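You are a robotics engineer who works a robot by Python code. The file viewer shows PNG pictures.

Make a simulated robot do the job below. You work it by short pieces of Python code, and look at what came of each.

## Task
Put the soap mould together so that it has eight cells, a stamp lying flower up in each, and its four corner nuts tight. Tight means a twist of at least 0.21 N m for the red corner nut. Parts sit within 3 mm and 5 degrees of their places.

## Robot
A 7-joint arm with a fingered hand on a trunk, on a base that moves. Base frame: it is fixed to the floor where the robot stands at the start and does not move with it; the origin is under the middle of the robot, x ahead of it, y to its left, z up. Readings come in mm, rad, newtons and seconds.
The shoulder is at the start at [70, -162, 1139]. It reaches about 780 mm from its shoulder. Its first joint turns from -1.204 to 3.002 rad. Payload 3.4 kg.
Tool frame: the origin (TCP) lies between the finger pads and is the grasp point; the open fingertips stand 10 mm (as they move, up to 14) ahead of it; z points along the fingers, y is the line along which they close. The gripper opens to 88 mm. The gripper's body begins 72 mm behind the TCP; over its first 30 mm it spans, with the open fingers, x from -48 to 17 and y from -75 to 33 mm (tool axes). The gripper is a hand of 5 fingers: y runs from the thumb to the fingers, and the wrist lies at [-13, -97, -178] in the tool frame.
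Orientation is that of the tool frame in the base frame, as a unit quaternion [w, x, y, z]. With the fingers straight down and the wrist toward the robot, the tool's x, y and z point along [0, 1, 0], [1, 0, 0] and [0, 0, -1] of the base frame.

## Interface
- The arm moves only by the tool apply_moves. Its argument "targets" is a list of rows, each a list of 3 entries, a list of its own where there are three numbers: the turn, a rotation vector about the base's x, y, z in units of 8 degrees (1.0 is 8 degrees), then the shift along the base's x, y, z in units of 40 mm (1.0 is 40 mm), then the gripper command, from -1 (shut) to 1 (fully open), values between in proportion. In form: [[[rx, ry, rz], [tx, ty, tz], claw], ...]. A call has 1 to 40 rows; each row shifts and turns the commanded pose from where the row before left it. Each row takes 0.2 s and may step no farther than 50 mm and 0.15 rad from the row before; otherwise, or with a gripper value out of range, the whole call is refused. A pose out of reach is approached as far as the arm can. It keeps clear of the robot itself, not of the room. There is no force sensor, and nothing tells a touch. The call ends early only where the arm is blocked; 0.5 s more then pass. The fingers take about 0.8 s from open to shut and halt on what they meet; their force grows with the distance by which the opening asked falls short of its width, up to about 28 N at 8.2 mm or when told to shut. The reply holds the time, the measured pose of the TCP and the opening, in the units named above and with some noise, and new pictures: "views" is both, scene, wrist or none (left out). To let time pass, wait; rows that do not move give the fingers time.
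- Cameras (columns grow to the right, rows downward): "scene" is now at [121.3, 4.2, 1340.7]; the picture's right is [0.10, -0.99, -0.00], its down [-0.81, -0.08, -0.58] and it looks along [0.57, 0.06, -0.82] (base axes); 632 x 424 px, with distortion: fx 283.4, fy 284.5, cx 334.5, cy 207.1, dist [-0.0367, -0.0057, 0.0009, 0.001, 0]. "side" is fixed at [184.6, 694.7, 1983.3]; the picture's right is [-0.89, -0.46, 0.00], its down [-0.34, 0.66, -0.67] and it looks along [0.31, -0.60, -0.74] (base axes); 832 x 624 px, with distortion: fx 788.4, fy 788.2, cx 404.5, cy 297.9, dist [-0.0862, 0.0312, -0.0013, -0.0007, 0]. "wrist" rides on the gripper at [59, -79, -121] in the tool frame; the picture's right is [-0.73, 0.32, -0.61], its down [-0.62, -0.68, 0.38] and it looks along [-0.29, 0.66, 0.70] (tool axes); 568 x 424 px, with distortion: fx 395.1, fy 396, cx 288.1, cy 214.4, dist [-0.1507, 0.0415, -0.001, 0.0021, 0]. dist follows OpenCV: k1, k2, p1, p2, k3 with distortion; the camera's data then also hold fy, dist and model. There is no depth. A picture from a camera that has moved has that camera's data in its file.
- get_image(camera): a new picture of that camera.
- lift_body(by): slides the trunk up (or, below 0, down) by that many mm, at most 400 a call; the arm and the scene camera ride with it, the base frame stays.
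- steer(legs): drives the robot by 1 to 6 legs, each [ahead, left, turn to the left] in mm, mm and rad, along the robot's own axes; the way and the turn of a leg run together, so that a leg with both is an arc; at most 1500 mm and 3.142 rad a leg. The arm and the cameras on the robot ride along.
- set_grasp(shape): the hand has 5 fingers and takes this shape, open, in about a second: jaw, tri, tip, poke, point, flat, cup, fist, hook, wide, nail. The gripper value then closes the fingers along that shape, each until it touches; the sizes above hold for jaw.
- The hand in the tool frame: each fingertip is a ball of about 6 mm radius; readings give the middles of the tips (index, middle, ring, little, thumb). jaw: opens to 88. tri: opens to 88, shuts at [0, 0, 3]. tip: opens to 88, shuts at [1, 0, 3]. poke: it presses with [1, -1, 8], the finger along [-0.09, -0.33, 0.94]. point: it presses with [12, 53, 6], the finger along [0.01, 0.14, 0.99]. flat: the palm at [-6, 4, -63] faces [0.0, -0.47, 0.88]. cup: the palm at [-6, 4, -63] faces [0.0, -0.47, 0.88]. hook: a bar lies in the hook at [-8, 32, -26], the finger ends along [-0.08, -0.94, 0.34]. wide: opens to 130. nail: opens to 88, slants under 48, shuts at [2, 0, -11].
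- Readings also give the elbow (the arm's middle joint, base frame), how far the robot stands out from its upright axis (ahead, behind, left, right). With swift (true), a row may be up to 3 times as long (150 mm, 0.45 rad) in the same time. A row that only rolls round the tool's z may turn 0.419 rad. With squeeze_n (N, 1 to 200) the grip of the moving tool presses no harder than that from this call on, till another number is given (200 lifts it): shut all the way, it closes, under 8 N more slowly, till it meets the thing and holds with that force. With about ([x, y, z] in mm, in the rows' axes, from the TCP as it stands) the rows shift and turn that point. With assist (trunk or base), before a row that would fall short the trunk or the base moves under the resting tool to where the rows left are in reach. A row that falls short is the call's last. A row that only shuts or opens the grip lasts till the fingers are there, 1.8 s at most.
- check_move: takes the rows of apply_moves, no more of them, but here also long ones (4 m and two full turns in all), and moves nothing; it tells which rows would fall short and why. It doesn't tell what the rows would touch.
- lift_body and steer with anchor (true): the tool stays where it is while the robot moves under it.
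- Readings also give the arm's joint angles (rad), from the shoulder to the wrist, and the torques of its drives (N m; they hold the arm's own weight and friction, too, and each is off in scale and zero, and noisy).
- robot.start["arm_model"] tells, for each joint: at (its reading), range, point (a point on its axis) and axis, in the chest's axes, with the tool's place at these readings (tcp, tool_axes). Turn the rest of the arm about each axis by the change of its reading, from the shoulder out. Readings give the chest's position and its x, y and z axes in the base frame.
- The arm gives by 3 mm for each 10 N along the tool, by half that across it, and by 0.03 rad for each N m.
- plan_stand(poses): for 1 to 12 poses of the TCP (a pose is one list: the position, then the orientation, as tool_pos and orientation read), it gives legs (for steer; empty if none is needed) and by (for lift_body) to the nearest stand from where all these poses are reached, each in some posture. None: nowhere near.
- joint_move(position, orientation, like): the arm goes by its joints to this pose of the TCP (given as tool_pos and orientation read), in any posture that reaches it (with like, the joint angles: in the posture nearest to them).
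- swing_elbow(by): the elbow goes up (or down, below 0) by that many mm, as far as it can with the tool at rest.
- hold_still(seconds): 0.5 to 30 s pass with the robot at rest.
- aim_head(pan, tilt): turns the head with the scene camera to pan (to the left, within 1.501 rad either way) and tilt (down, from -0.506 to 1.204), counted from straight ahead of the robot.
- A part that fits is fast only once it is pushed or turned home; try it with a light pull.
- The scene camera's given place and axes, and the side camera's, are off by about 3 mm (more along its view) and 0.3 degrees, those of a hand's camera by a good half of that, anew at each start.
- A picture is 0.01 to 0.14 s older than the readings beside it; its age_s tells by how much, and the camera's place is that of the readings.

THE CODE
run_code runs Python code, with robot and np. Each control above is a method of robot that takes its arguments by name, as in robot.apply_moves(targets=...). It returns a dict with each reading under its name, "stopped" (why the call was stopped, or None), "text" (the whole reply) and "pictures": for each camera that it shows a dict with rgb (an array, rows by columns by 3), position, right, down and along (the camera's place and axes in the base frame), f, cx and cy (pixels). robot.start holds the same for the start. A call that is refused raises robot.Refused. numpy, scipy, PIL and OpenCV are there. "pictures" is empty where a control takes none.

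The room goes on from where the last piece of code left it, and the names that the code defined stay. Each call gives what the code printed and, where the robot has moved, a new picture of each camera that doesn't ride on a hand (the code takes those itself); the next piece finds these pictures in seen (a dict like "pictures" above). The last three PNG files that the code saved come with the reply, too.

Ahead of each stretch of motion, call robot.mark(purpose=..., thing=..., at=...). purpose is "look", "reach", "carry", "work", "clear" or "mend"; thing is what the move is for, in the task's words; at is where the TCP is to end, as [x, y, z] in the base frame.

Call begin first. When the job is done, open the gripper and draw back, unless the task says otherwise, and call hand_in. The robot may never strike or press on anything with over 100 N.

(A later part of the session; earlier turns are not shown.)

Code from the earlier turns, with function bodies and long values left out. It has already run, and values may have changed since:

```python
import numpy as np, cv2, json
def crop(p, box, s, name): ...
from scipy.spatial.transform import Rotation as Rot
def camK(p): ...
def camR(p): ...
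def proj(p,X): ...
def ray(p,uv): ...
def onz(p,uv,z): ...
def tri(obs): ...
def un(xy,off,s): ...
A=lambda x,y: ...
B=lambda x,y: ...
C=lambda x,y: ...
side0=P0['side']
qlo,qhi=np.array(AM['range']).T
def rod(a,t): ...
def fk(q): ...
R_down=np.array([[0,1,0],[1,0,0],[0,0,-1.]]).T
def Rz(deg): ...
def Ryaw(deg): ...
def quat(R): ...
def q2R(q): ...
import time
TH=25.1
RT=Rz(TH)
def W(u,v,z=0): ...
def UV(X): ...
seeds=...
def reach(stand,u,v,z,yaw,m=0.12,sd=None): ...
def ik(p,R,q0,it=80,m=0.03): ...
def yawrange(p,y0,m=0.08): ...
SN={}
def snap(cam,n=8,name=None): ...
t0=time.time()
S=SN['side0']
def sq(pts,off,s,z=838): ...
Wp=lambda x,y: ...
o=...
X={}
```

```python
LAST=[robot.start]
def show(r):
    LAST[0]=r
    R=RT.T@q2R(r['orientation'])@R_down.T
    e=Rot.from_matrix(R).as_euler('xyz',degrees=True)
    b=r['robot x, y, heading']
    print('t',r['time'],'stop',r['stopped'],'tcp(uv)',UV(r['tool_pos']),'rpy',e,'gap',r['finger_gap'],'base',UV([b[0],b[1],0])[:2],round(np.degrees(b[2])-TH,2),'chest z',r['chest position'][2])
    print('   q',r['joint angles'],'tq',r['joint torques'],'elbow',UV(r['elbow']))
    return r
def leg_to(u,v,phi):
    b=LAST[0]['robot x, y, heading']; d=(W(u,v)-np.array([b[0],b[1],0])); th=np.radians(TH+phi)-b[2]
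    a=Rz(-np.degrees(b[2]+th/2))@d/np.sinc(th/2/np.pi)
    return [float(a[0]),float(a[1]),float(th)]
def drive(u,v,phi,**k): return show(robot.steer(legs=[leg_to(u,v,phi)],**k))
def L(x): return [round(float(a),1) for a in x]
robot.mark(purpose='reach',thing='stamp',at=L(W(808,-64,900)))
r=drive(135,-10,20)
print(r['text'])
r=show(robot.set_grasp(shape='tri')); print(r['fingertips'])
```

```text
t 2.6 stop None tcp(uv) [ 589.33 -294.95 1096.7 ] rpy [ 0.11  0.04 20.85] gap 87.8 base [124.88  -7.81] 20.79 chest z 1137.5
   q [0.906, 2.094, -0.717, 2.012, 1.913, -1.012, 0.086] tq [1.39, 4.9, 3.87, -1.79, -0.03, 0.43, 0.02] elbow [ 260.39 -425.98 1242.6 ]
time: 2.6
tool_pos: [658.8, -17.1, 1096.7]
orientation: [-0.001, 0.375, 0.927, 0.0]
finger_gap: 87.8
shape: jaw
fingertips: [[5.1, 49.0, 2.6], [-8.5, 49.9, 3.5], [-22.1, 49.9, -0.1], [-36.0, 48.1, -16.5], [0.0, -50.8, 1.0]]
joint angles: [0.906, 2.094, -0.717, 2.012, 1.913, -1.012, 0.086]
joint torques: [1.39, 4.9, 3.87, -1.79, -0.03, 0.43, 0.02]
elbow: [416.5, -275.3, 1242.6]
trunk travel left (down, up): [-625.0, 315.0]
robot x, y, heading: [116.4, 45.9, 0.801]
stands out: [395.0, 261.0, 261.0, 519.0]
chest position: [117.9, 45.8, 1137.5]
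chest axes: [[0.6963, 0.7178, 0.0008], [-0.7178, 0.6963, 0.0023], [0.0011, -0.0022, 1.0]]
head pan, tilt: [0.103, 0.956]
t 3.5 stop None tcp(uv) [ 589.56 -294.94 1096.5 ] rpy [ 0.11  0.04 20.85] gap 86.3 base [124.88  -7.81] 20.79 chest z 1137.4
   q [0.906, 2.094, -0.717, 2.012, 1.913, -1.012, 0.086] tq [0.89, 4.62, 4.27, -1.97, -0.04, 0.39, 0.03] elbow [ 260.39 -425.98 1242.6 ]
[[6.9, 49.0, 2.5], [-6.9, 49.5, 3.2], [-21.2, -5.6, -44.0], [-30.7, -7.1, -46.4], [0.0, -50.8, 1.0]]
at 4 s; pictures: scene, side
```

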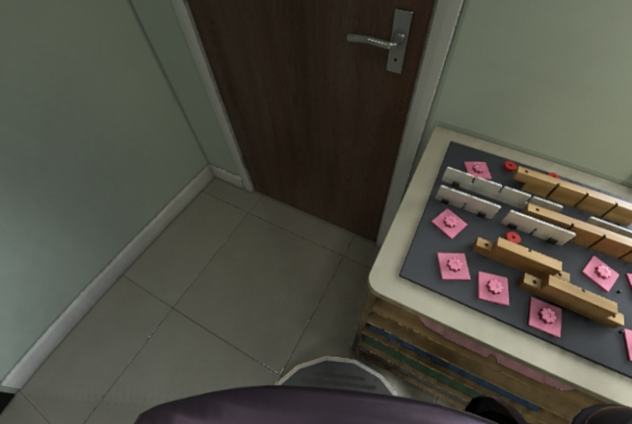

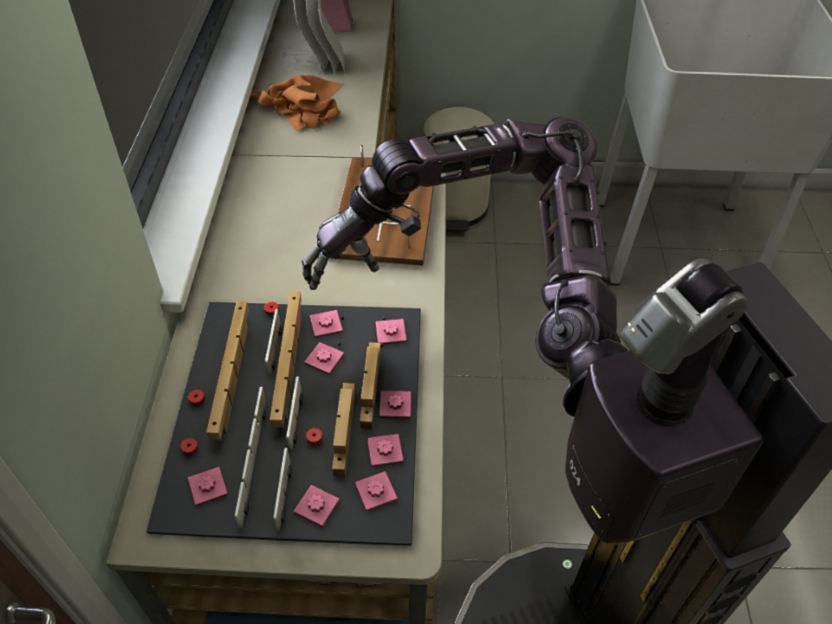

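```python
robot.mark(purpose='look',thing='parts on the mat',at=L(LAST[0]['tool_pos']))
r=show(robot.aim_head(pan=-1.0,tilt=0.8))
def snap(cam,n=None,name=None):
    n=n or (5 if cam=='wrist' else 2)
    ps=[robot.get_image(camera=cam)['pictures'][cam] for i in range(n)]
    p=dict(ps[0]); p['img']=np.mean([q['rgb'].astype(np.float32) for q in ps],0); p['rgb']=np.clip(p['img']+.5,0,255).astype(np.uint8)
    for k in ('position','right','down','along'): p[k]=np.mean([q[k] for q in ps],0)
    p['cam']=cam; p['state']={k:v for k,v in LAST[0].items() if k not in ('pictures','text')}
    if name: SN[name]=p
    return p
def full(p,name,s=2): crop(p,(0,0,p['rgb'].shape[1],p['rgb'].shape[0]),s,name)
full(snap('scene',name='scene1'),'a.png',2.5); full(snap('wrist',name='wrist1'),'b.png',2.5)
crop(snap('side',name='side1'),(280,150,450,310),6,'c.png')
```

```text
t 5.3 stop None tcp(uv) [ 589.65 -294.98 1096.5 ] rpy [ 0.11  0.04 20.85] gap 86.3 base [124.88  -7.81] 20.79 chest z 1137.4
   q [0.906, 2.094, -0.717, 2.012, 1.913, -1.012, 0.086] tq [1.06, 4.54, 4.02, -1.84, -0.03, 0.37, 0.03] elbow [ 260.39 -425.98 1242.6 ]
at 5 s; pictures: scene, side, a.png, b.png, c.png
```

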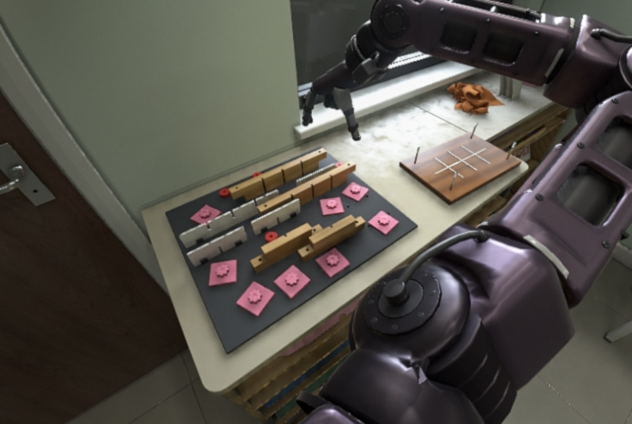

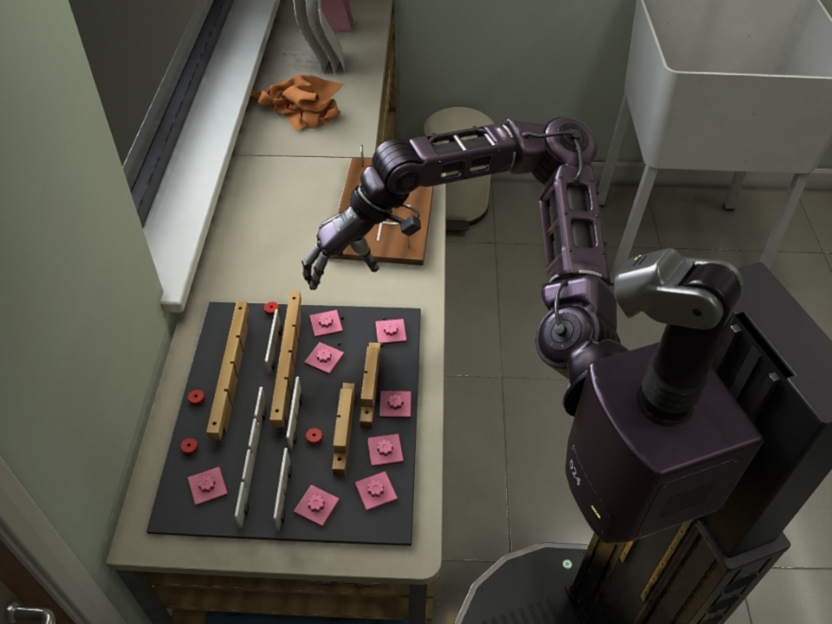

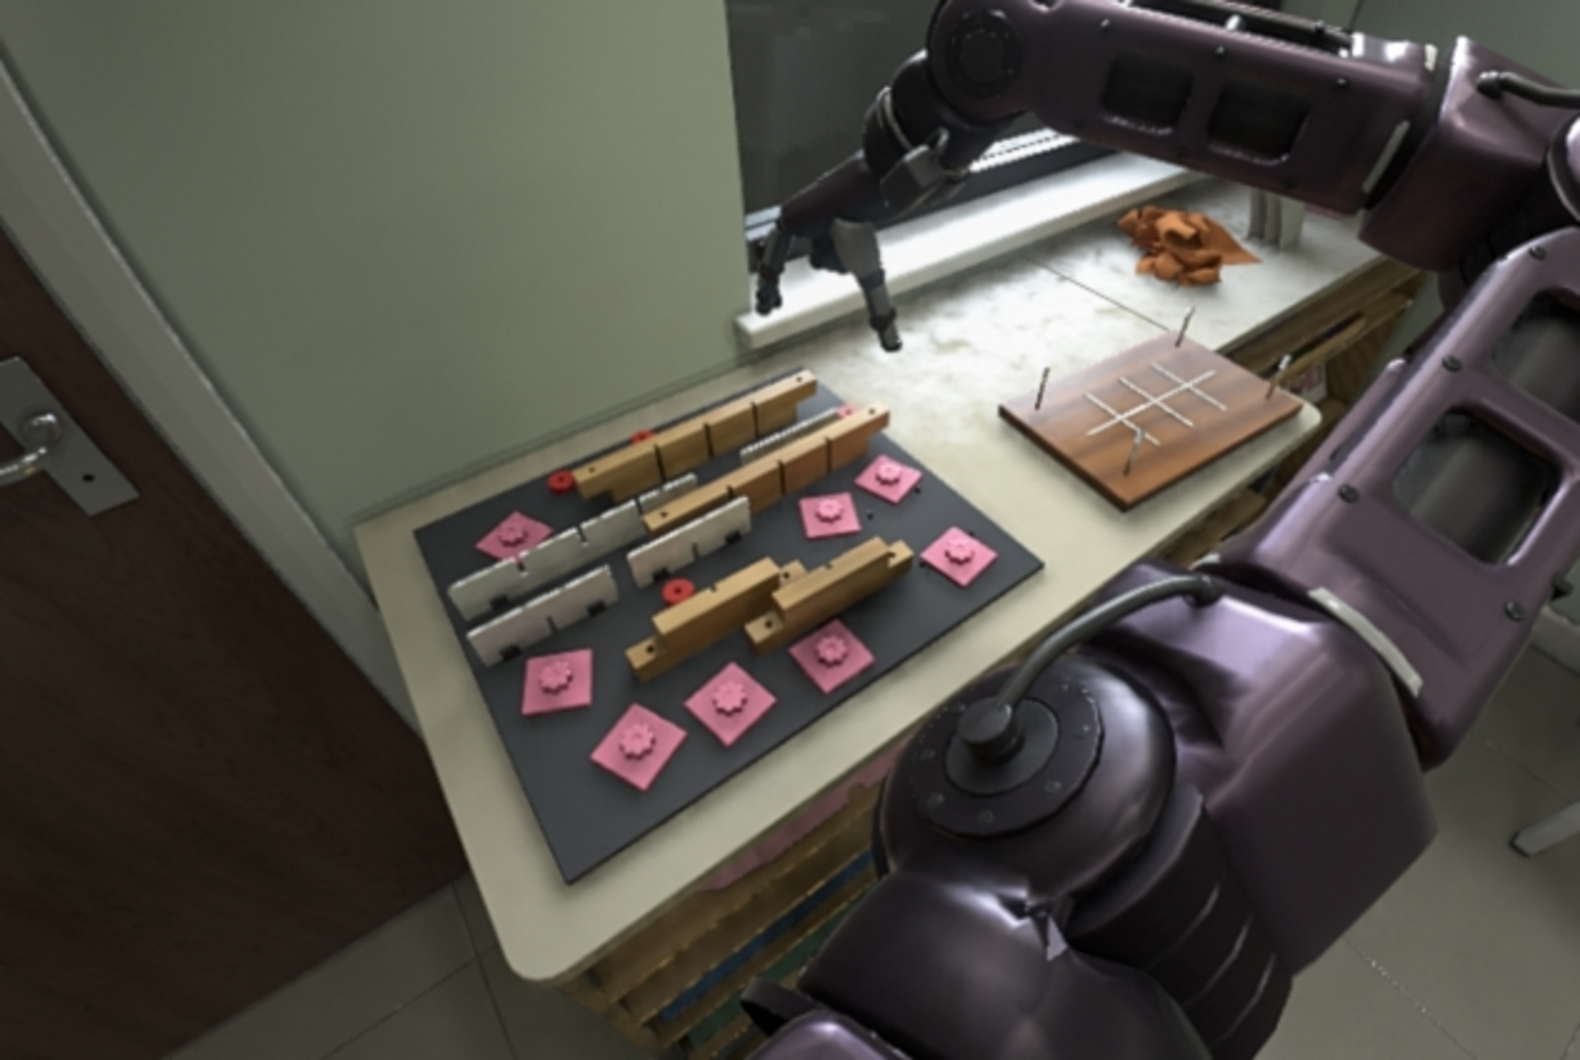

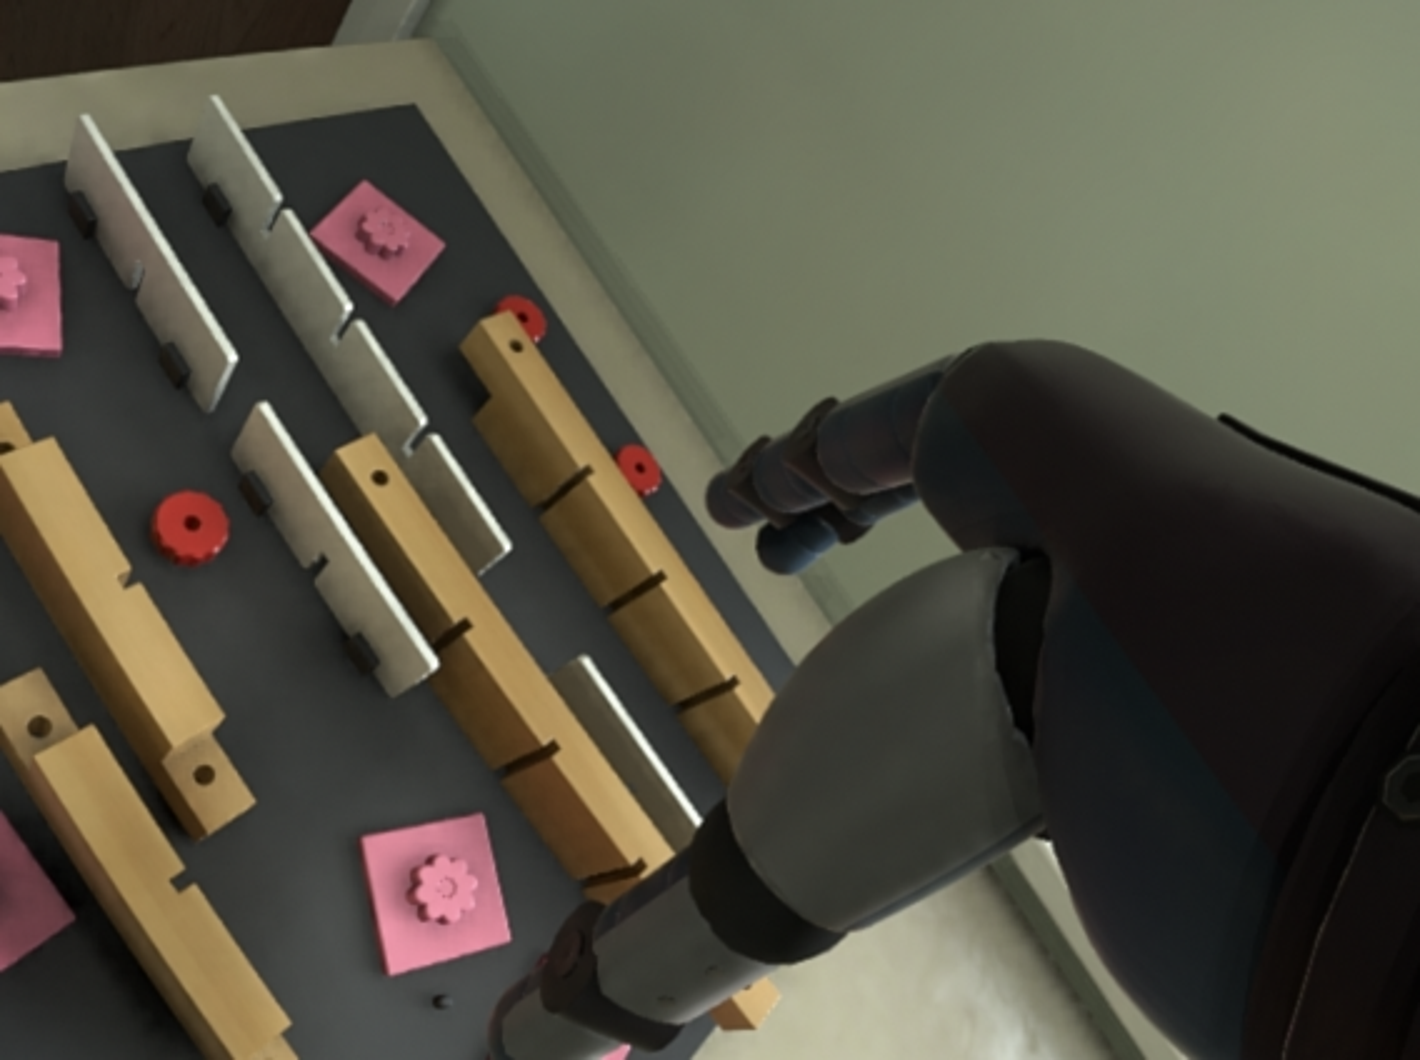

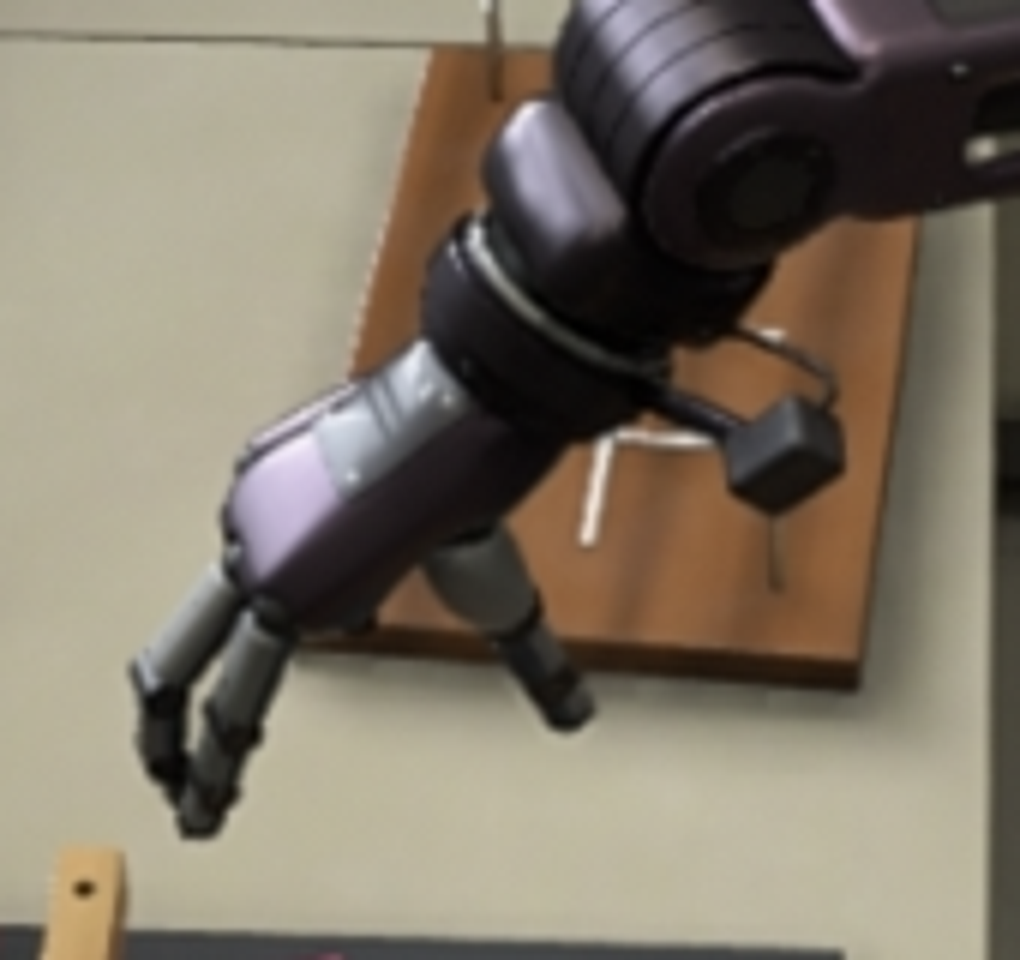

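```python
src=r'''
import numpy as np, cv2
from scipy.spatial.transform import Rotation as Rot
from scipy.ndimage import map_coordinates, gaussian_filter
from scipy.optimize import least_squares
def rv(v): return cv2.Rodrigues(np.array(v,float))[0]
def loop(P): return [(P[i],P[(i+1)%len(P)]) for i in range(len(P))]
def circ(cx,cy,z,r,n=12): return loop([(cx+r*1.0115*np.cos(a),cy+r*1.0115*np.sin(a),z) for a in np.arange(n)*2*np.pi/n]) if n==12 else loop([(cx+r*np.cos(a),cy+r*np.sin(a),z) for a in np.arange(n)*2*np.pi/n])
def rect(x0,x1,y0,y1,z): return loop([(x0,y0,z),(x1,y0,z),(x1,y1,z),(x0,y1,z)])
def vert(pts,z0,z1): return [((x,y,z0),(x,y,z1)) for x,y in pts]
def model(kind,G,cam=None):
    E=[];Bx=[]
    t=G['t']/2;H=G['H'];h=G['hl']
    if kind in('L','S'):
        a=G['sb'] if kind=='L' else G['sa']; e=a+G['e'+kind]; b=G['b'+kind]; gw=G['gw']/2; gd=G['gd']
        gx=[-G['p'],0,G['p']] if kind=='L' else [0]
        xe=e if kind=='L' else b
        top=[(xe,t,H),(xe,-t,H),(-xe,-t,H),(-xe,t,H)]
        for g in gx: top+=[(g-gw,t,H),(g-gw,t-gd,H),(g+gw,t-gd,H),(g+gw,t,H)]
        E+=loop(top)
        for g in gx: E+=vert([(g-gw,t),(g+gw,t)],0,H)
        xb=b if kind=='L' else e
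        E+=rect(-xb,xb,-t,t,0)
        for s in(-1,1):
            E+=rect(s*b,s*e,-t,t,h)
            if kind=='L': E+=vert([(s*e,t),(s*e,-t)],h,H)+vert([(s*b,t),(s*b,-t)],0,h)+circ(s*a,0,H,G['rh'])
            else: E+=vert([(s*e,t),(s*e,-t)],0,h)+vert([(s*b,t),(s*b,-t)],h,H)+circ(s*a,0,h,G['rh'])
        Bx=[(-b,b,-t,t-gd,0,H)]; xs=[-b]+[x for g in gx for x in(g-gw,g+gw)]+[b]
        Bx+=[(xs[i],xs[i+1],-t,t,0,H) for i in range(0,len(xs),2)]
        z0,z1=(h,H) if kind=='L' else (0,h)
        Bx+=[(b-2,e,-t,t,z0,z1),(-e,-b+2,-t,t,z0,z1)]
    elif kind in('D','C'):
        l=G['l'+kind];d=G['td']/2;Hd=G['Hd'];sw=G['sw']/2;hs=G['hs']
        if kind=='D':
            xs=[-l]+[x for g in(-G['p'],0,G['p']) for x in(g-sw,g+sw)]+[l]
            for i in range(0,8,2): E+=rect(xs[i],xs[i+1],-d,d,Hd); Bx+=[(xs[i],xs[i+1],-d,d,0,Hd)]
            for x in xs[1:-1]: E+=vert([(x,d),(x,-d)],hs,Hd-4)
            E+=rect(-l,l,-d,d,0); Bx+=[(-l,l,-d,d,0,hs)]
        else:
            E+=rect(-l,l,-d,d,Hd)+rect(-l,-sw,-d,d,0)+rect(sw,l,-d,d,0)+vert([(sw,d),(sw,-d),(-sw,d),(-sw,-d)],4,hs)
            Bx+=[(-l,-sw,-d,d,0,Hd),(sw,l,-d,d,0,Hd),(-l,l,-d,d,hs,Hd)]
        E+=vert([(l,d),(l,-d),(-l,d),(-l,-d)],0,Hd)
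    elif kind=='P':
        w=G['wp']/2;hp=G['hp'];k=G['rk']
        E+=rect(-w,w,-w,w,hp)+rect(-w,w,-w,w,0); Bx=[(-w,w,-w,w,0,hp),(-k,k,-k*.6,k*.6,0,G['hk']),(-k*.6,k*.6,-k,k,0,G['hk'])]
    elif kind=='N':
        r=G['rn'];E+=circ(0,0,G['hn'],r,24)+circ(0,0,G['hn'],G['rnh']); Bx=[(-r*.85,r*.85,-r*.5,r*.5,0,G['hn']),(-r*.5,r*.5,-r*.85,r*.85,0,G['hn'])]
    elif kind=='M':
        E+=rect(-G['ma'],G['ma'],-G['mb'],G['mb'],0)
    elif kind=='B':
        a=G['ba'];b=G['bb'];E+=rect(-a,a,-b,b,0)+rect(-a,a,-b,b,-G['bh'])+vert([(a,b),(a,-b),(-a,b),(-a,-b)],-G['bh'],0); Bx=[(-a,a,-b,b,-G['bh'],0)]
        w=G['rw']/2;z=G['rz'];ys=[-G['rb']]+[y for g in(-G['p'],0,G['p']) for y in(g-w,g+w)]+[G['rb']]
        for s in(-1,1):
            E+=[((s*w,ys[i],z),(s*w,ys[i+1],z)) for i in range(0,8,2)]+[((-w,s*G['rb'],z),(w,s*G['rb'],z))]
            for g in(-G['p'],0,G['p']):
                E+=[((s*w,g-w,z),(s*G['ra'],g-w,z)),((s*w,g+w,z),(s*G['ra'],g+w,z)),((s*G['ra'],g-w,z),(s*G['ra'],g+w,z))]
        for sx in(-1,1):
            for sy in(-1,1):
                c=np.array([sx*G['sa'],sy*G['sb']]); d=c-cam[:2]; n=np.array([-d[1],d[0]])/np.linalg.norm(d)*G['rs']
                E+=vert([c+n,c-n],3,G['hst']-16); Bx+=[(c[0]-1.8,c[0]+1.8,c[1]-1.8,c[1]+1.8,0,G['hst'])]
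    return np.array(E,float),np.array(Bx,float).reshape(-1,6)
class Fit:
    def __init__(s,RT): s.G={}; s.RT=RT; s.kind={}
    def cam(s,p,G=None):
        G=G or s.G; c=p['cam']
        if '_R' not in p:
            R=np.array([p['right'],p['down'],p['along']],float); u,_,vt=np.linalg.svd(R); p['_R']=u@vt@s.RT; p['_o']=np.array(p['position'],float)@s.RT
        R=p['_R'];o=p['_o']
        o=o+R.T@np.array([G[c+'.'+k] for k in'xyz']); R=rv(np.radians([G[c+'.r'+k] for k in'xyz']))@R
        n=p.get('own')
        if n:
            o=o+np.array([G[n+'.'+k] for k in'xyz']); R=R@rv(np.radians([G[n+'.r'+k] for k in'xyz'])).T
        return R,o
    def pose(s,n,G=None):
        G=G or s.G; k=s.kind[n]
        z=G[n+'.z']+(G[s.on[n]] if s.on.get(n) else 0)
        return rv([0,0,np.radians(G[n+'.a'])])@rv(np.radians([G[n+'.rx'],G[n+'.ry'],0])),np.array([G[n+'.u'],G[n+'.v'],z])
    def add(s,n,k,u,v,a,on='zm',z=0):
        s.kind[n]=k; s.on[n]=on; s.G.update({n+'.u':u,n+'.v':v,n+'.a':a,n+'.z':z,n+'.rx':0.,n+'.ry':0.})
    def proj(s,p,X,G=None,RO=None):
        R,o=RO or s.cam(p,G); Y=(np.atleast_2d(X)-o)@R.T; zz=np.maximum(Y[:,2],1)
        x=Y[:,0]/zz;y=Y[:,1]/zz;k1,k2,p1,p2,k3=p['dist'];r2=np.minimum(x*x+y*y,2.5);d=1+k1*r2+k2*r2*r2
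        return np.c_[p['f']*(x*d+2*p1*x*y+p2*(r2+2*x*x))+p['cx'],p['fy']*(y*d+p1*(r2+2*y*y)+2*p2*x*y)+p['cy']]
    def ray(s,p,uv):
        R,o=s.cam(p); K=np.array([[p['f'],0,p['cx']],[0,p['fy'],p['cy']],[0,0,1.]])
        n=cv2.undistortPointsIter(np.array(uv,float).reshape(-1,1,2),K,np.array(p['dist'],float),None,None,(3,50,1e-9)).reshape(-1,2)
        d=np.c_[n,np.ones(len(n))]@R; return o,d/np.linalg.norm(d,axis=1)[:,None]
    def onz(s,p,uv,z):
        o,d=s.ray(p,uv); return o+d*((z-o[2])/d[:,2])[:,None]
    def edges(s,n,o,G=None):
        G=G or s.G; R,t=s.pose(n,G); E,Bx=model(s.kind[n],G,(o-t)@R); return E@R.T+t,Bx,R,t
    def samples(s,p,names,occ=None,step=4):
        RO=s.cam(p); o=RO[1]; out={}; h,w=p['rgb'].shape[:2]
        OC=[s.edges(n,o)[1:] for n in (occ if occ is not None else s.kind)]
        for n in names:
            E=s.edges(n,o)[0]; a=s.proj(p,E[:,0],RO=RO); b=s.proj(p,E[:,1],RO=RO); Lp=np.minimum(np.linalg.norm(a-b,axis=1),900)
            idx=[];fr=[]
            for i,l in enumerate(Lp):
                m=max(1,int(l/step))
                if l<1.0: continue
                idx+=[i]*m; fr+=list((np.arange(m)+.5)/m)
            idx=np.array(idx,int);fr=np.array(fr); X=E[idx,0]+(E[idx,1]-E[idx,0])*fr[:,None]
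            uv=s.proj(p,X,RO=RO); ok=(uv[:,0]>4)&(uv[:,0]<w-5)&(uv[:,1]>4)&(uv[:,1]<h-5)&(((X-o)@RO[0].T)[:,2]>30)
            idx,fr,X,uv=idx[ok],fr[ok],X[ok],uv[ok]; ok=np.ones(len(X),bool)
            if len(X)==0: continue
            for Bx,R,t in OC:
                if not len(Bx): continue
                oo=(o-t)@R; d=(X-t)@R-oo; d[np.abs(d)<1e-9]=1e-9
                t0=(Bx[:,None,0::2]+.15-oo)/d; t1=(Bx[:,None,1::2]-.15-oo)/d
                tn=np.minimum(t0,t1).max(2); tf=np.maximum(t0,t1).min(2); ok&=~((tn<tf)&(tn<1)&(tf>0)).any(0)
            if 'mask' in p: ok&=~p['mask'][uv[:,1].round().astype(int),uv[:,0].round().astype(int)]
            idx,fr,X,uv=idx[ok],fr[ok],X[ok],uv[ok]
            if len(X)==0: continue
            D=E[idx,1]-E[idx,0]; tg=s.proj(p,X+D/np.linalg.norm(D,axis=1)[:,None]*.2,RO=RO)-uv; tg/=np.linalg.norm(tg,axis=1)[:,None]
            out[n]=dict(idx=idx,fr=fr,uv=uv,n=np.c_[-tg[:,1],tg[:,0]],tg=tg)
        return out
    def match(s,p,names,rad,occ=None,step=4,thr=5,sep=2.2):
        S=s.samples(p,names,occ,step); img=p['img']; ds=np.arange(-rad-1.5,rad+1.51,.25)
        if not S: return S
        AU=np.vstack([m['uv'] for m in S.values()]); AN=np.vstack([m['n'] for m in S.values()])
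        for n,m in S.items():
            pr=0
            for tt in(-1.2,0,1.2):
                Q=m['uv'][:,None]+m['n'][:,None]*ds[None,:,None]+m['tg'][:,None]*tt
                pr=pr+np.stack([map_coordinates(img[...,c],[Q[...,1],Q[...,0]],order=1,mode='nearest') for c in range(3)],-1)/3
            g=np.linalg.norm(gaussian_filter(pr,(0,2.0,0),order=(0,1,0),mode='nearest'),axis=2)*4
            pk=np.zeros_like(g,bool); pk[:,1:-1]=(g[:,1:-1]>=g[:,:-2])&(g[:,1:-1]>g[:,2:]); pk[:,np.abs(ds)>rad]=False
            sc=np.where(pk&(g>thr),np.sqrt(g)*np.exp(-.5*(ds/(.6*rad))**2),0); j=sc.argmax(1); r=np.arange(len(j)); ok=sc[r,j]>0
            j=np.clip(j,1,len(ds)-2); a,b,c=g[r,j-1],g[r,j],g[r,j+1]; off=ds[j]+.25*np.clip(.5*(a-c)/np.minimum(a-2*b+c,-1e-9),-1,1)
            dd=AU[None]-m['uv'][:,None]; dn=np.abs((dd*m['n'][:,None]).sum(2)); dt=np.abs((dd*m['tg'][:,None]).sum(2))
            near=((dn>.3)&(dn<sep)&(dt<step*.7)&(np.abs(AN@m['n'].T).T>.9)).any(1)
            m['w']=np.minimum(1,b/20)**.5*np.where(near,.25,1); m['meas']=m['uv']+m['n']*off[:,None]
            for k in list(m): m[k]=m[k][ok]
        return {n:m for n,m in S.items() if len(m['idx'])}
    def res1(s,p,n,m,G,RO):
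        E=s.edges(n,RO[1],G)[0]; X=E[m['idx'],0]+(E[m['idx'],1]-E[m['idx'],0])*m['fr'][:,None]
        return ((s.proj(p,X,RO=RO)-m['meas'])*m['n']).sum(1)
    def solve(s,views,free,rads=(4,2.5,1.5),prior=None,verbose=True,extra=None,sig=.5,**kw):
        # views: list of (picture,names[,occ]); free: list of keys; prior: key->(mean,sd)
        prior=prior or {}
        for rad in rads:
            M=[(v[0],s.match(v[0],v[1],rad,v[2] if len(v)>2 else None,**kw)) for v in views]
            blocks=[(p,n,m) for p,S in M for n,m in S.items()]
            def dep(k,p,n):
                if '.' not in k: return True
                h=k.split('.')[0]; return h in(n,p['cam'],p.get('own'))
            for it in range(4):
                Hs=np.zeros((len(free),)*2); gs=np.zeros(len(free)); st=[]
                for p,n,m in blocks:
                    RO=s.cam(p); r=s.res1(p,n,m,s.G,RO); J=np.zeros((len(r),len(free)))
                    for i,k in enumerate(free):
                        if not dep(k,p,n): continue
                        v=s.G[k]; s.G[k]=v+.01; J[:,i]=(s.res1(p,n,m,s.G,s.cam(p) if k.split('.')[0] in(p['cam'],p.get('own')) else RO)-r)/.01; s.G[k]=v
                    c=max(.45,rad*.35); w=m['w']/(1+(r/c)**2)**2/sig**2*p.get('wt',1); Hs+=J.T@(J*w[:,None]); gs+=J.T@(r*w); st.append((p,n,r))
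                for i,k in enumerate(free):
                    mu,sd=prior.get(k,(s.G[k],20)); Hs[i,i]+=1/sd**2; gs[i]+=(s.G[k]-mu)/sd**2
                if extra:
                    r=extra(); J=np.zeros((len(r),len(free)))
                    for i,k in enumerate(free):
                        v=s.G[k]; s.G[k]=v+.01; J[:,i]=(extra()-r)/.01; s.G[k]=v
                    Hs+=J.T@J; gs+=J.T@r
                dx=-np.linalg.solve(Hs,gs)
                for k,d in zip(free,dx): s.G[k]=float(s.G[k]+d)
                if np.abs(dx).max()<.02: break
        s.sd=dict(zip(free,np.sqrt(np.diag(np.linalg.inv(Hs))))); s.st=st
        if verbose:
            for v in views:
                r=[x[2] for x in st if x[0] is v[0]]
                if r: r=np.concatenate(r); print('  ',v[0]['cam'],len(r),'med|r| %.2f'%np.median(np.abs(r)),'inl %.2f'%(np.abs(r)<.6).mean())
    def draw(s,p,names,name,box=None,sc=None,occ=None,gain=1,pts=None):
        h,w=p['rgb'].shape[:2]; S=s.samples(p,names,occ,step=3)
        if box=='auto':
            U=np.vstack([m['uv'] for m in S.values()]); box=(max(0,int(U[:,0].min())-20),max(0,int(U[:,1].min())-20),min(w,int(U[:,0].max())+20),min(h,int(U[:,1].max())+20))
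        box=box or(0,0,w,h); sc=sc or min(8,1300/(box[2]-box[0]),1000/(box[3]-box[1]))
        im=np.clip(255*(p['img']/255)**(1/gain),0,255).astype(np.uint8)[box[1]:box[3],box[0]:box[2]]
        im=np.ascontiguousarray(cv2.resize(im,None,fx=sc,fy=sc,interpolation=cv2.INTER_CUBIC))
        f=lambda q:tuple((((np.array(q)-box[:2]+.5)*sc-.5)*16).round().astype(int).tolist())
        for m in S.values():
            for q in m['uv']: cv2.circle(im,f(q),18,(0,255,255),-1,cv2.LINE_AA,4)
        if pts is not None:
            for q in s.proj(p,np.array(pts)): cv2.circle(im,f(q),64,(0,255,0),1,cv2.LINE_AA,4)
        if name: cv2.imwrite(name,im[...,::-1])
        s.last=(box,sc); return im
'''
open('fit.py','w').write(src); exec(src)
F=Fit(RT); F.on={}
F.G.update(t=20,H=48,hl=24,sa=68,sb=128,eL=20,eS=20,bL=117,bS=57,gw=5,gd=6,p=60,rh=3.7,lD=122,lC=62,td=4,Hd=45,sw=5,hs=23,wp=53.5,hp=3,rk=13.5,hk=13,rn=14.5,hn=11,rnh=2.8,ma=207,mb=239,ba=98,bb=158,bh=14,rw=4,rz=2,ra=56,rb=116,rs=2.5,hst=60,zm=831,zb=842)
for c in('scene','wrist','side'):
    for k in('x','y','z','rx','ry','rz'): F.G[c+'.'+k]=0.
p=SN['wrist1']; w1=lambda x,y:un((x,y),(0,0),2.5)
s1=lambda x,y:(SN['scene1'],un((x,y),(0,0),2.5))
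for n,ob in dict(L1a=[A(297,573),C(314,154),s1(591,470),(p,w1(516,345))],L2a=[A(548,523),C(395,231),s1(663,514),(p,w1(380,477))],S2a=[A(907,529),C(502,407),s1(768,624),(p,w1(39,726))],
  n3=[A(696,620),s1(678,590),(p,w1(192,523))],mfl=[A(28,1008),C(68,200),s1(416,531),(p,w1(415,103))],S1b=[C(545,350),s1(786,576),(p,w1(204,775))]).items():
    X,e=tri(ob); print(n,UV(X),e)
```

```text
L1a [ 807.81 -156.47  878.72] [array([-0.1,  0.7]), array([1.1, 0.3]), array([0.5, 0.5]), array([ 1.1, -3.4])]
L2a [ 706.49 -185.76  880.13] [array([-0.1,  0.4]), array([1.2, 0.1]), array([0.6, 0.7]), array([ 1. , -4.1])]
S2a [ 557.94 -205.03  857.52] [array([-0.3,  0.2]), array([ 0.6, -0.1]), array([0.6, 0.4]), array([ 0. , -2.7])]
n3 [ 644.36 -163.4   846.58] [array([-0.1, -0.2]), array([0.8, 0.7]), array([ 1. , -2.2])]
mfl [891.74  17.35 827.92] [array([-0.5, -0.1]), array([1.3, 0.2]), array([-0.5,  0.7]), array([ 0.2, -1.7])]
S1b [ 593.59 -246.5   857.3 ] [array([1. , 0.2]), array([0.3, 0.2]), array([ 0.3, -3.6])]
at 5 s; pictures: none, as the robot has not moved
```

```python
sd0,sc0,wr0,sc1,wr1=SN['side0'],SN['scene0'],SN['wrist0'],SN['scene1'],SN['wrist1']
A=lambda x,y:(sd0,un((x,y),(140,280),4)); B=lambda x,y:(sd0,un((x,y),(310,130),7)); C=lambda x,y:(sc0,un((x,y),(210,60),4)); W1=lambda x,y:(wr1,w1(x,y))
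PT=dict(L1a=[A(297,573),C(314,154),s1(591,470),W1(516,345)],L1b=[A(400,112),C(652,85),s1(799,379)],L2a=[A(548,523),C(395,231),s1(663,514),W1(380,477)],L2b=[A(616,72),C(747,150),s1(871,412)],
 S2a=[A(907,529),C(502,407),s1(768,624),W1(39,726)],S2b=[C(709,358),s1(891,555)],S1a=[A(797,716),C(332,403),s1(649,649)],S1b=[C(545,350),s1(786,576),W1(204,775)],
 n3=[A(696,620),s1(678,590),W1(192,523)],n1=[A(195,660),C(272,167),s1(561,481),W1(522,317)],n2=[A(223,464),W1(640,467)],n4=[A(525,106),s1(846,410)],
 mfl=[A(28,1008),C(68,200),s1(416,531),W1(415,103)],mnl=[A(1085,1053),C(158,650),s1(570,880)],mnr=[A(1122,115),C(942,430),s1(1043,564)],
 sfl=[B(243,795),Wp(270,165),C(1025,205),s1(1038,407)],snl=[B(695,827),Wp(208,440),C(1133,329),s1(1128,473)],sfr=[B(370,257),Wp(831,526),C(1316,155),s1(1178,345)],snr=[B(781,287),C(1443,269),s1(1271,395)],
 tfl=[B(228,645),Wp(365,34),C(1054,132)],tnl=[B(695,678),Wp(317,302),C(1172,260)],tfr=[B(360,107),Wp(936,440),C(1360,83)],bnl=[B(795,912),Wp(95,462),C(1110,372),s1(1123,500)],bfl=[B(125,860),Wp(200,62),C(965,190),s1(1001,408)],
 k7=[A(735,295),C(640,283),s1(829,509),W1(447,885)],k1=[A(265,808),s1(513,528),W1(387,226)])
CK=[c+'.'+k for c in('scene','wrist','side') for k in('x','y','z','rx','ry','rz')]
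CP={}
for k in CK:
    c,a=k.split('.'); s=.6 if c=='wrist' else 1
    CP[k]=(0,s*(.3 if a[0]=='r' else 5 if a=='z' else 3))
X0=np.array([UV(tri(o)[0]) for o in PT.values()])
def f(x):
    F.G.update(dict(zip(CK,x[:18]))); X=x[18:].reshape(-1,3); r=[]
    for Xi,ob in zip(X,PT.values()):
        for p,uv in ob: r+=list((F.proj(p,Xi)[0]-uv)/.4)
    return np.r_[r,[x[i]/CP[k][1] for i,k in enumerate(CK)]]
so=least_squares(f,np.r_[np.zeros(18),X0.ravel()],loss='soft_l1'); r=f(so.x)
print(so.x[:18].reshape(3,6), np.std(r[:-18])*.4)
XP=dict(zip(PT,so.x[18:].reshape(-1,3)))
for k,v in XP.items(): print(k,v)
```

```text
[[ 4.09  1.48 -3.57  0.32 -0.09 -0.2 ]
 [ 0.41 -0.03 -2.55  0.16 -0.03  0.13]
 [-1.37  1.47  1.75  0.08 -0.14 -0.21]] 0.37719437922769183
L1a [ 807.46 -158.95  873.5 ]
L1b [ 809.04 -416.16  872.9 ]
L2a [ 705.97 -188.33  873.82]
L2b [ 710.14 -444.15  873.9 ]
S2a [ 556.31 -206.89  850.49]
S2b [ 553.26 -343.15  849.66]
S1a [ 595.39 -113.51  849.46]
S1b [ 591.98 -249.83  850.36]
n3 [ 643.5  -164.2   840.23]
n1 [ 852.69 -134.97  839.78]
n2 [ 861.9  -235.77  840.3 ]
n4 [ 757.33 -445.23  846.69]
mfl [891.56  16.24 823.62]
mnl [473.28  17.2  823.96]
mnr [ 469.93 -467.55  826.11]
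sfl [ 632.35 -635.89  837.51]
snl [ 496.5  -625.39  838.03]
sfr [ 612.81 -890.64  838.48]
snr [ 476.54 -879.61  839.41]
tfl [ 633.31 -634.84  896.51]
tnl [ 497.33 -624.15  898.14]
tfr [ 613.99 -891.78  896.45]
bnl [ 471.36 -592.83  834.56]
bfl [ 664.33 -606.02  836.83]
k7 [ 644.9  -337.08  841.03]
k1 [808.26 -66.26 842.4 ]
at 5 s; pictures: none, as the robot has not moved
```

```python
F.G.update(zm=825.5,zb=838)
def two(a,b):
    c=(a+b)/2; d=b-a; return c[0],c[1],np.degrees(np.arctan2(d[1],d[0]))
F.add('L1','L',*two(XP['L1b'],XP['L1a'])); F.add('L2','L',*two(XP['L2b'],XP['L2a']))
F.add('S1','S',*two(XP['S1a'],XP['S1b'])); F.add('S2','S',*two(XP['S2a'],XP['S2b']))
for n,k,a,b in [('D','D',(385,945),(485,430)),('C1','C',(541,952),(583,675)),('C2','C',(592,630),(630,388)),('C3','C',(506,325),(546,120))]:
    F.add(n,k,*two(*F.onz(sd0,[A(*b)[1],A(*a)[1]],871)))
for i,q in enumerate([(195,660),(223,464),(696,620),(525,106)]): F.add('n%d'%(i+1),'N',*F.onz(sd0,[A(*q)[1]],839)[0,:2],0)
stc=[[un(q,(140,280),4) for q in [(190,790),(317,747),(350,850),(222,897)]]]+[[un(q,(270,380),7) for q in pts] for pts in ([(288,733),(486,828),(368,1020),(165,915)],[(595,714),(806,637),(893,824),(677,908)],[(683,407),(900,375),(935,565),(713,597)])]+[[un(q,(280,300),8) for q in pts] for pts in ([(808,727),(1051,729),(1046,931),(797,929)],[(762,170),(988,148),(1014,321),(786,343)],[(318,335),(514,418),(394,586),(194,493)],[(236,122),(455,76),(502,238),(280,290)])]
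for i,c in enumerate(stc):
    U=F.onz(sd0,c,829)[:,:2]; e=np.roll(U,-1,0)-U; a=np.degrees(np.angle(np.exp(4j*np.arctan2(e[:,1],e[:,0])).sum()))/4
    F.add('s%d'%(i+1),'P',*U.mean(0),a)
F.add('mat','M',680.7,-225.6,-0.3); F.G.update(ma=209.3,mb=242.4)
c=np.mean([XP[k] for k in('sfl','snl','sfr','snr')],0); F.add('B','B',c[0],c[1],-4.4,on='zb')
# masks of the robot's own hand
def polymask(p,polys,s=2.5):
    m=np.zeros(p['rgb'].shape[:2],np.uint8)
    for P in polys: cv2.fillPoly(m,[(np.array(P)/s).round().astype(np.int32)],1)
    p['mask']=cv2.dilate(m,np.ones((5,5),np.uint8))>0
polymask(wr1,[[(700,490),(820,390),(990,335),(1420,480),(1420,1060),(1170,1060),(1040,840),(780,970),(600,1060),(485,1060),(490,990),(590,900),(720,800),(770,690),(850,610),(760,575)]])
polymask(wr0,[[(570,390),(800,270),(1136,360),(1136,848),(390,848),(560,650),(610,460)]],2)
MAT=[n for n in F.kind if n!='B']
views=[(sd0,list(F.kind)),(sc0,list(F.kind)),(sc1,list(F.kind)),(wr1,MAT),(wr0,['B','mat','s6'])]
POSE=[n+'.'+k for n in F.kind for k in('uv' if F.kind[n]=='N' else 'uva')]
t0=time.time()
F.solve(views,POSE+CK+['zm','zb'],rads=(3,2),prior=CP); print(time.time()-t0)
F.draw(wr1,MAT,'a.png',box=(0,20,340,424)); F.draw(sd0,MAT,'b.png',box=(140,280,440,560)); F.draw(wr0,['B'],'c.png',box='auto');
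```

```text
side 1676 med|r| 0.22 inl 0.80
   scene 1023 med|r| 0.38 inl 0.65
   scene 1198 med|r| 0.35 inl 0.75
   wrist 1481 med|r| 0.14 inl 0.84
   wrist 394 med|r| 0.37 inl 0.58
5.731460094451904
at 5 s; pictures: a.png, b.png, c.png
```

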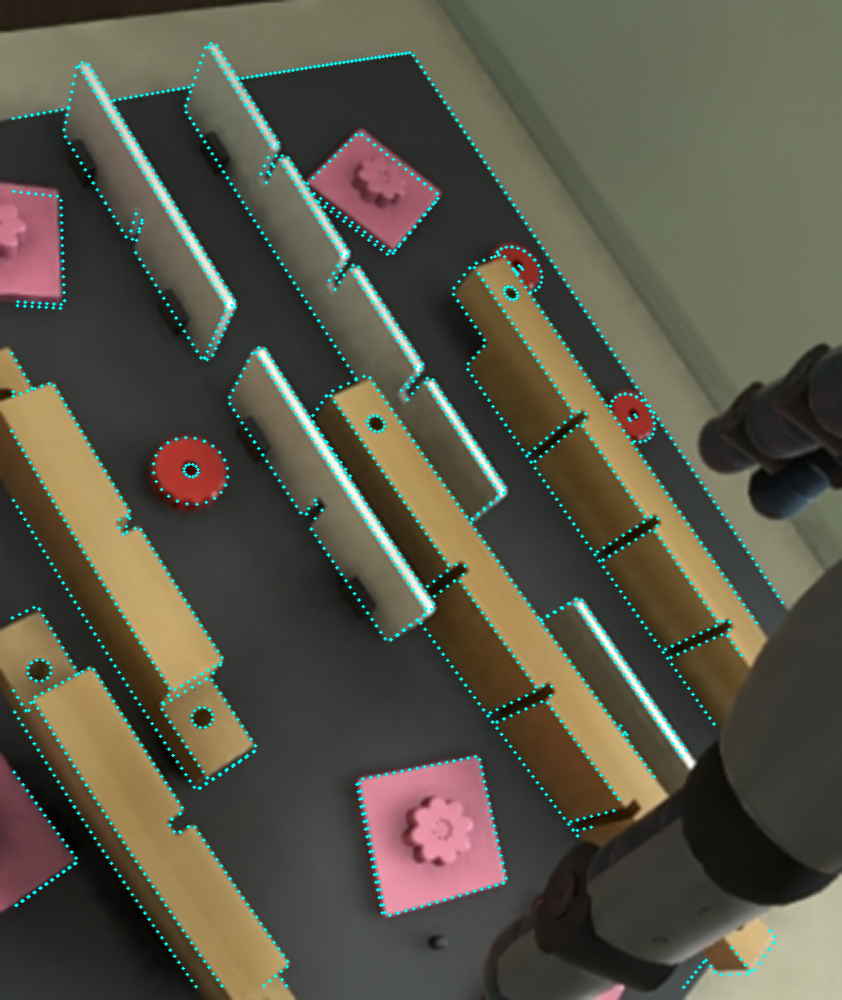

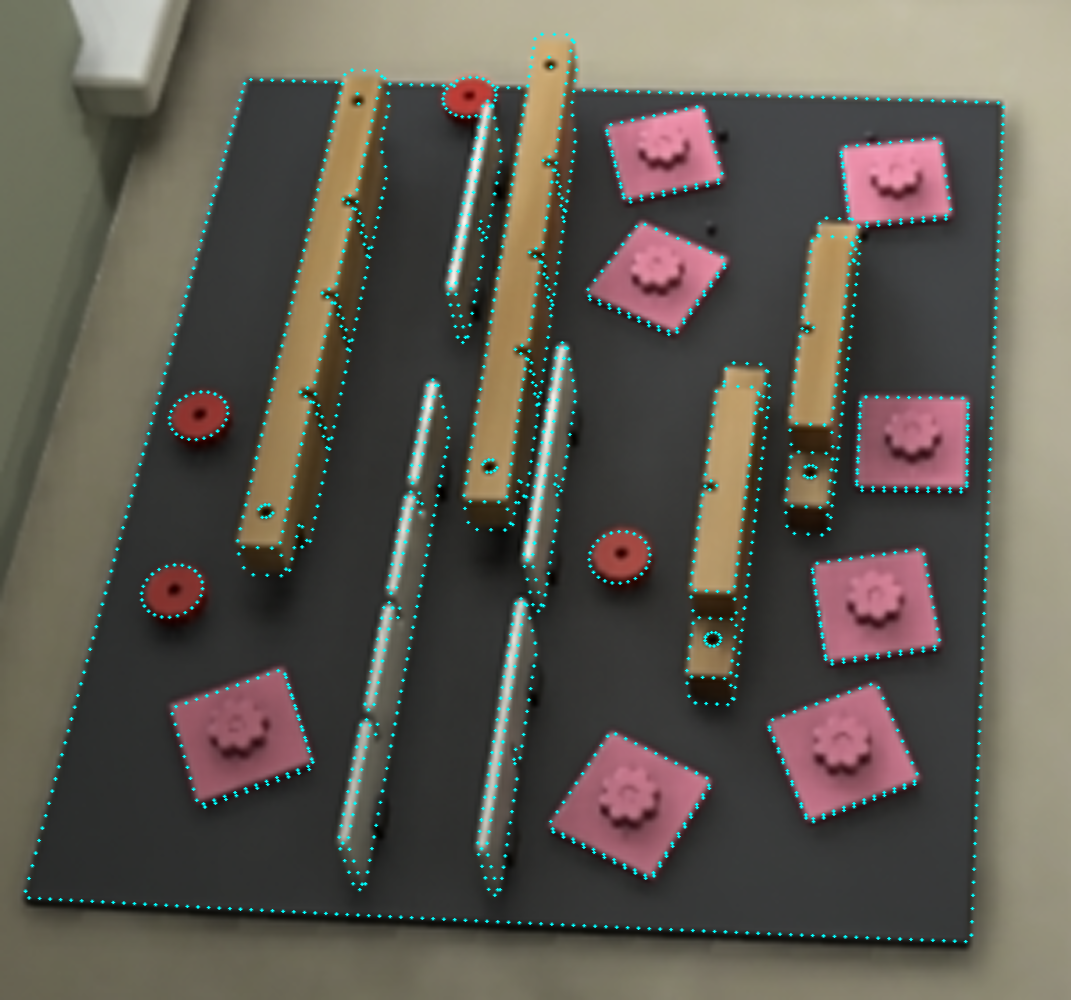

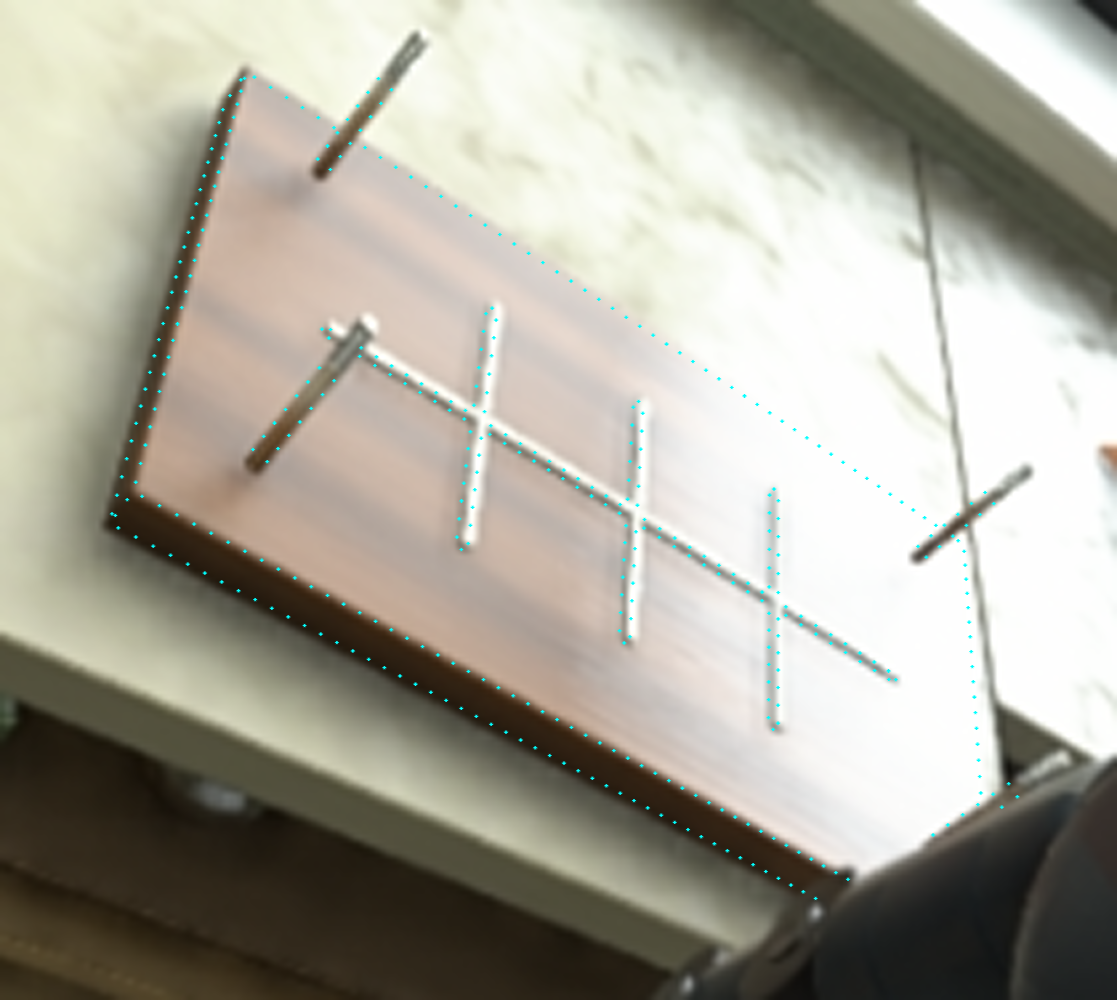

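```python
DIM='t H hl sa sb eL eS bL bS gw gd p rh lD lC td Hd hs wp hp rn hn rnh ma mb ba bb bh rz ra rb rs'.split()
F.G.update(eL=17,eS=17,bb=160,hn=13)
PR=dict(CP); PR.update({k:(F.G[k],3) for k in DIM})
F.solve(views,POSE+CK+['zm','zb']+DIM,rads=(3,2,1.5,1.5),prior=PR)
print({k:(round(F.G[k],2),round(F.sd[k],2)) for k in DIM+['zm','zb']})
print(np.array([F.G[k] for k in CK]).reshape(3,6))
def poses(names=None):
    for n in names or F.kind: print(n,np.array([F.G[n+'.'+k] for k in('u','v','z','a','rx','ry')]))
poses()
F.draw(wr1,MAT,'a.png',box=(0,150,220,424)); F.draw(sc0,['B'],'b.png',box='auto'); F.draw(wr0,['B'],'c.png',box='auto');
```

```text
side 1629 med|r| 0.16 inl 0.87
   scene 1029 med|r| 0.20 inl 0.82
   scene 1197 med|r| 0.20 inl 0.83
   wrist 1479 med|r| 0.10 inl 0.95
   wrist 401 med|r| 0.13 inl 0.88
{'t': (20.0, np.float64(0.06)), 'H': (46.85, np.float64(0.14)), 'hl': (23.12, np.float64(0.2)), 'sa': (67.79, np.float64(0.16)), 'sb': (127.3, np.float64(0.22)), 'eL': (18.08, np.float64(0.2)), 'eS': (18.08, np.float64(0.18)), 'bL': (116.4, np.float64(0.38)), 'bS': (56.61, np.float64(0.13)), 'gw': (5.1, np.float64(0.13)), 'gd': (5.94, np.float64(0.18)), 'p': (59.58, np.float64(0.12)), 'rh': (3.43, np.float64(0.08)), 'lD': (122.21, np.float64(0.28)), 'lC': (62.24, np.float64(0.14)), 'td': (4.28, np.float64(0.07)), 'Hd': (44.11, np.float64(0.15)), 'hs': (23.0, np.float64(3.0)), 'wp': (53.04, np.float64(0.11)), 'hp': (6.38, np.float64(0.15)), 'rn': (13.59, np.float64(0.08)), 'hn': (14.52, np.float64(0.23)), 'rnh': (2.97, np.float64(0.14)), 'ma': (207.91, np.float64(0.28)), 'mb': (242.77, np.float64(0.33)), 'ba': (98.56, np.float64(0.19)), 'bb': (158.39, np.float64(0.27)), 'bh': (16.96, np.float64(0.19)), 'rz': (0.03, np.float64(0.23)), 'ra': (56.32, np.float64(0.5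)), 'rb': (115.71, np.float64(0.78)), 'rs': (2.62, np.float64(0.13)), 'zm': (830.82, np.float64(2.05)), 'zb': (843.56, np.float64(2.05))}
[[ 2.51  2.73 -2.95  0.12 -0.27 -0.21]
 [ 1.74  0.82 -4.76 -0.12  0.1   0.01]
 [-0.68  3.26  6.75 -0.05 -0.16 -0.19]]
L1 [ 805.04 -286.1     0.     90.29    0.      0.  ]
L2 [ 705.8  -315.39    0.     91.01    0.      0.  ]
S1 [ 592.04 -181.27    0.    -91.06    0.      0.  ]
S2 [ 553.16 -274.35    0.    -91.62    0.      0.  ]
D [ 739.26 -117.38    0.     89.71    0.      0.  ]
C1 [679.88 -57.     0.    89.7    0.     0.  ]
C2 [ 679.15 -201.4     0.     89.71    0.      0.  ]
C3 [ 738.03 -356.27    0.     89.78    0.      0.  ]
n1 [ 848.82 -134.87    0.      0.      0.      0.  ]
n2 [ 857.87 -234.75    0.      0.      0.      0.  ]
n3 [ 641.41 -163.96    0.      0.      0.      0.  ]
n4 [ 756.18 -447.9     0.      0.      0.      0.  ]
s1 [805.24 -66.05   0.    24.93   0.     0.  ]
s2 [624.14 -39.1    0.   -25.22   0.     0.  ]
s3 [531.34 -69.06   0.    24.48   0.     0.  ]
s4 [ 520.71 -145.78    0.     11.11    0.      0.  ]
s5 [ 507.35 -238.66    0.      0.8     0.      0.  ]
s6 [ 523.58 -403.31    0.      8.62    0.      0.  ]
s7 [ 642.47 -336.03    0.    -25.68    0.      0.  ]
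s8 [ 647.88 -419.18    0.     17.42    0.      0.  ]
mat [ 677.89 -225.71    0.     -0.34    0.      0.  ]
B [ 552.26 -753.47    0.     -4.26    0.      0.  ]
at 5 s; pictures: a.png, b.png, c.png
```

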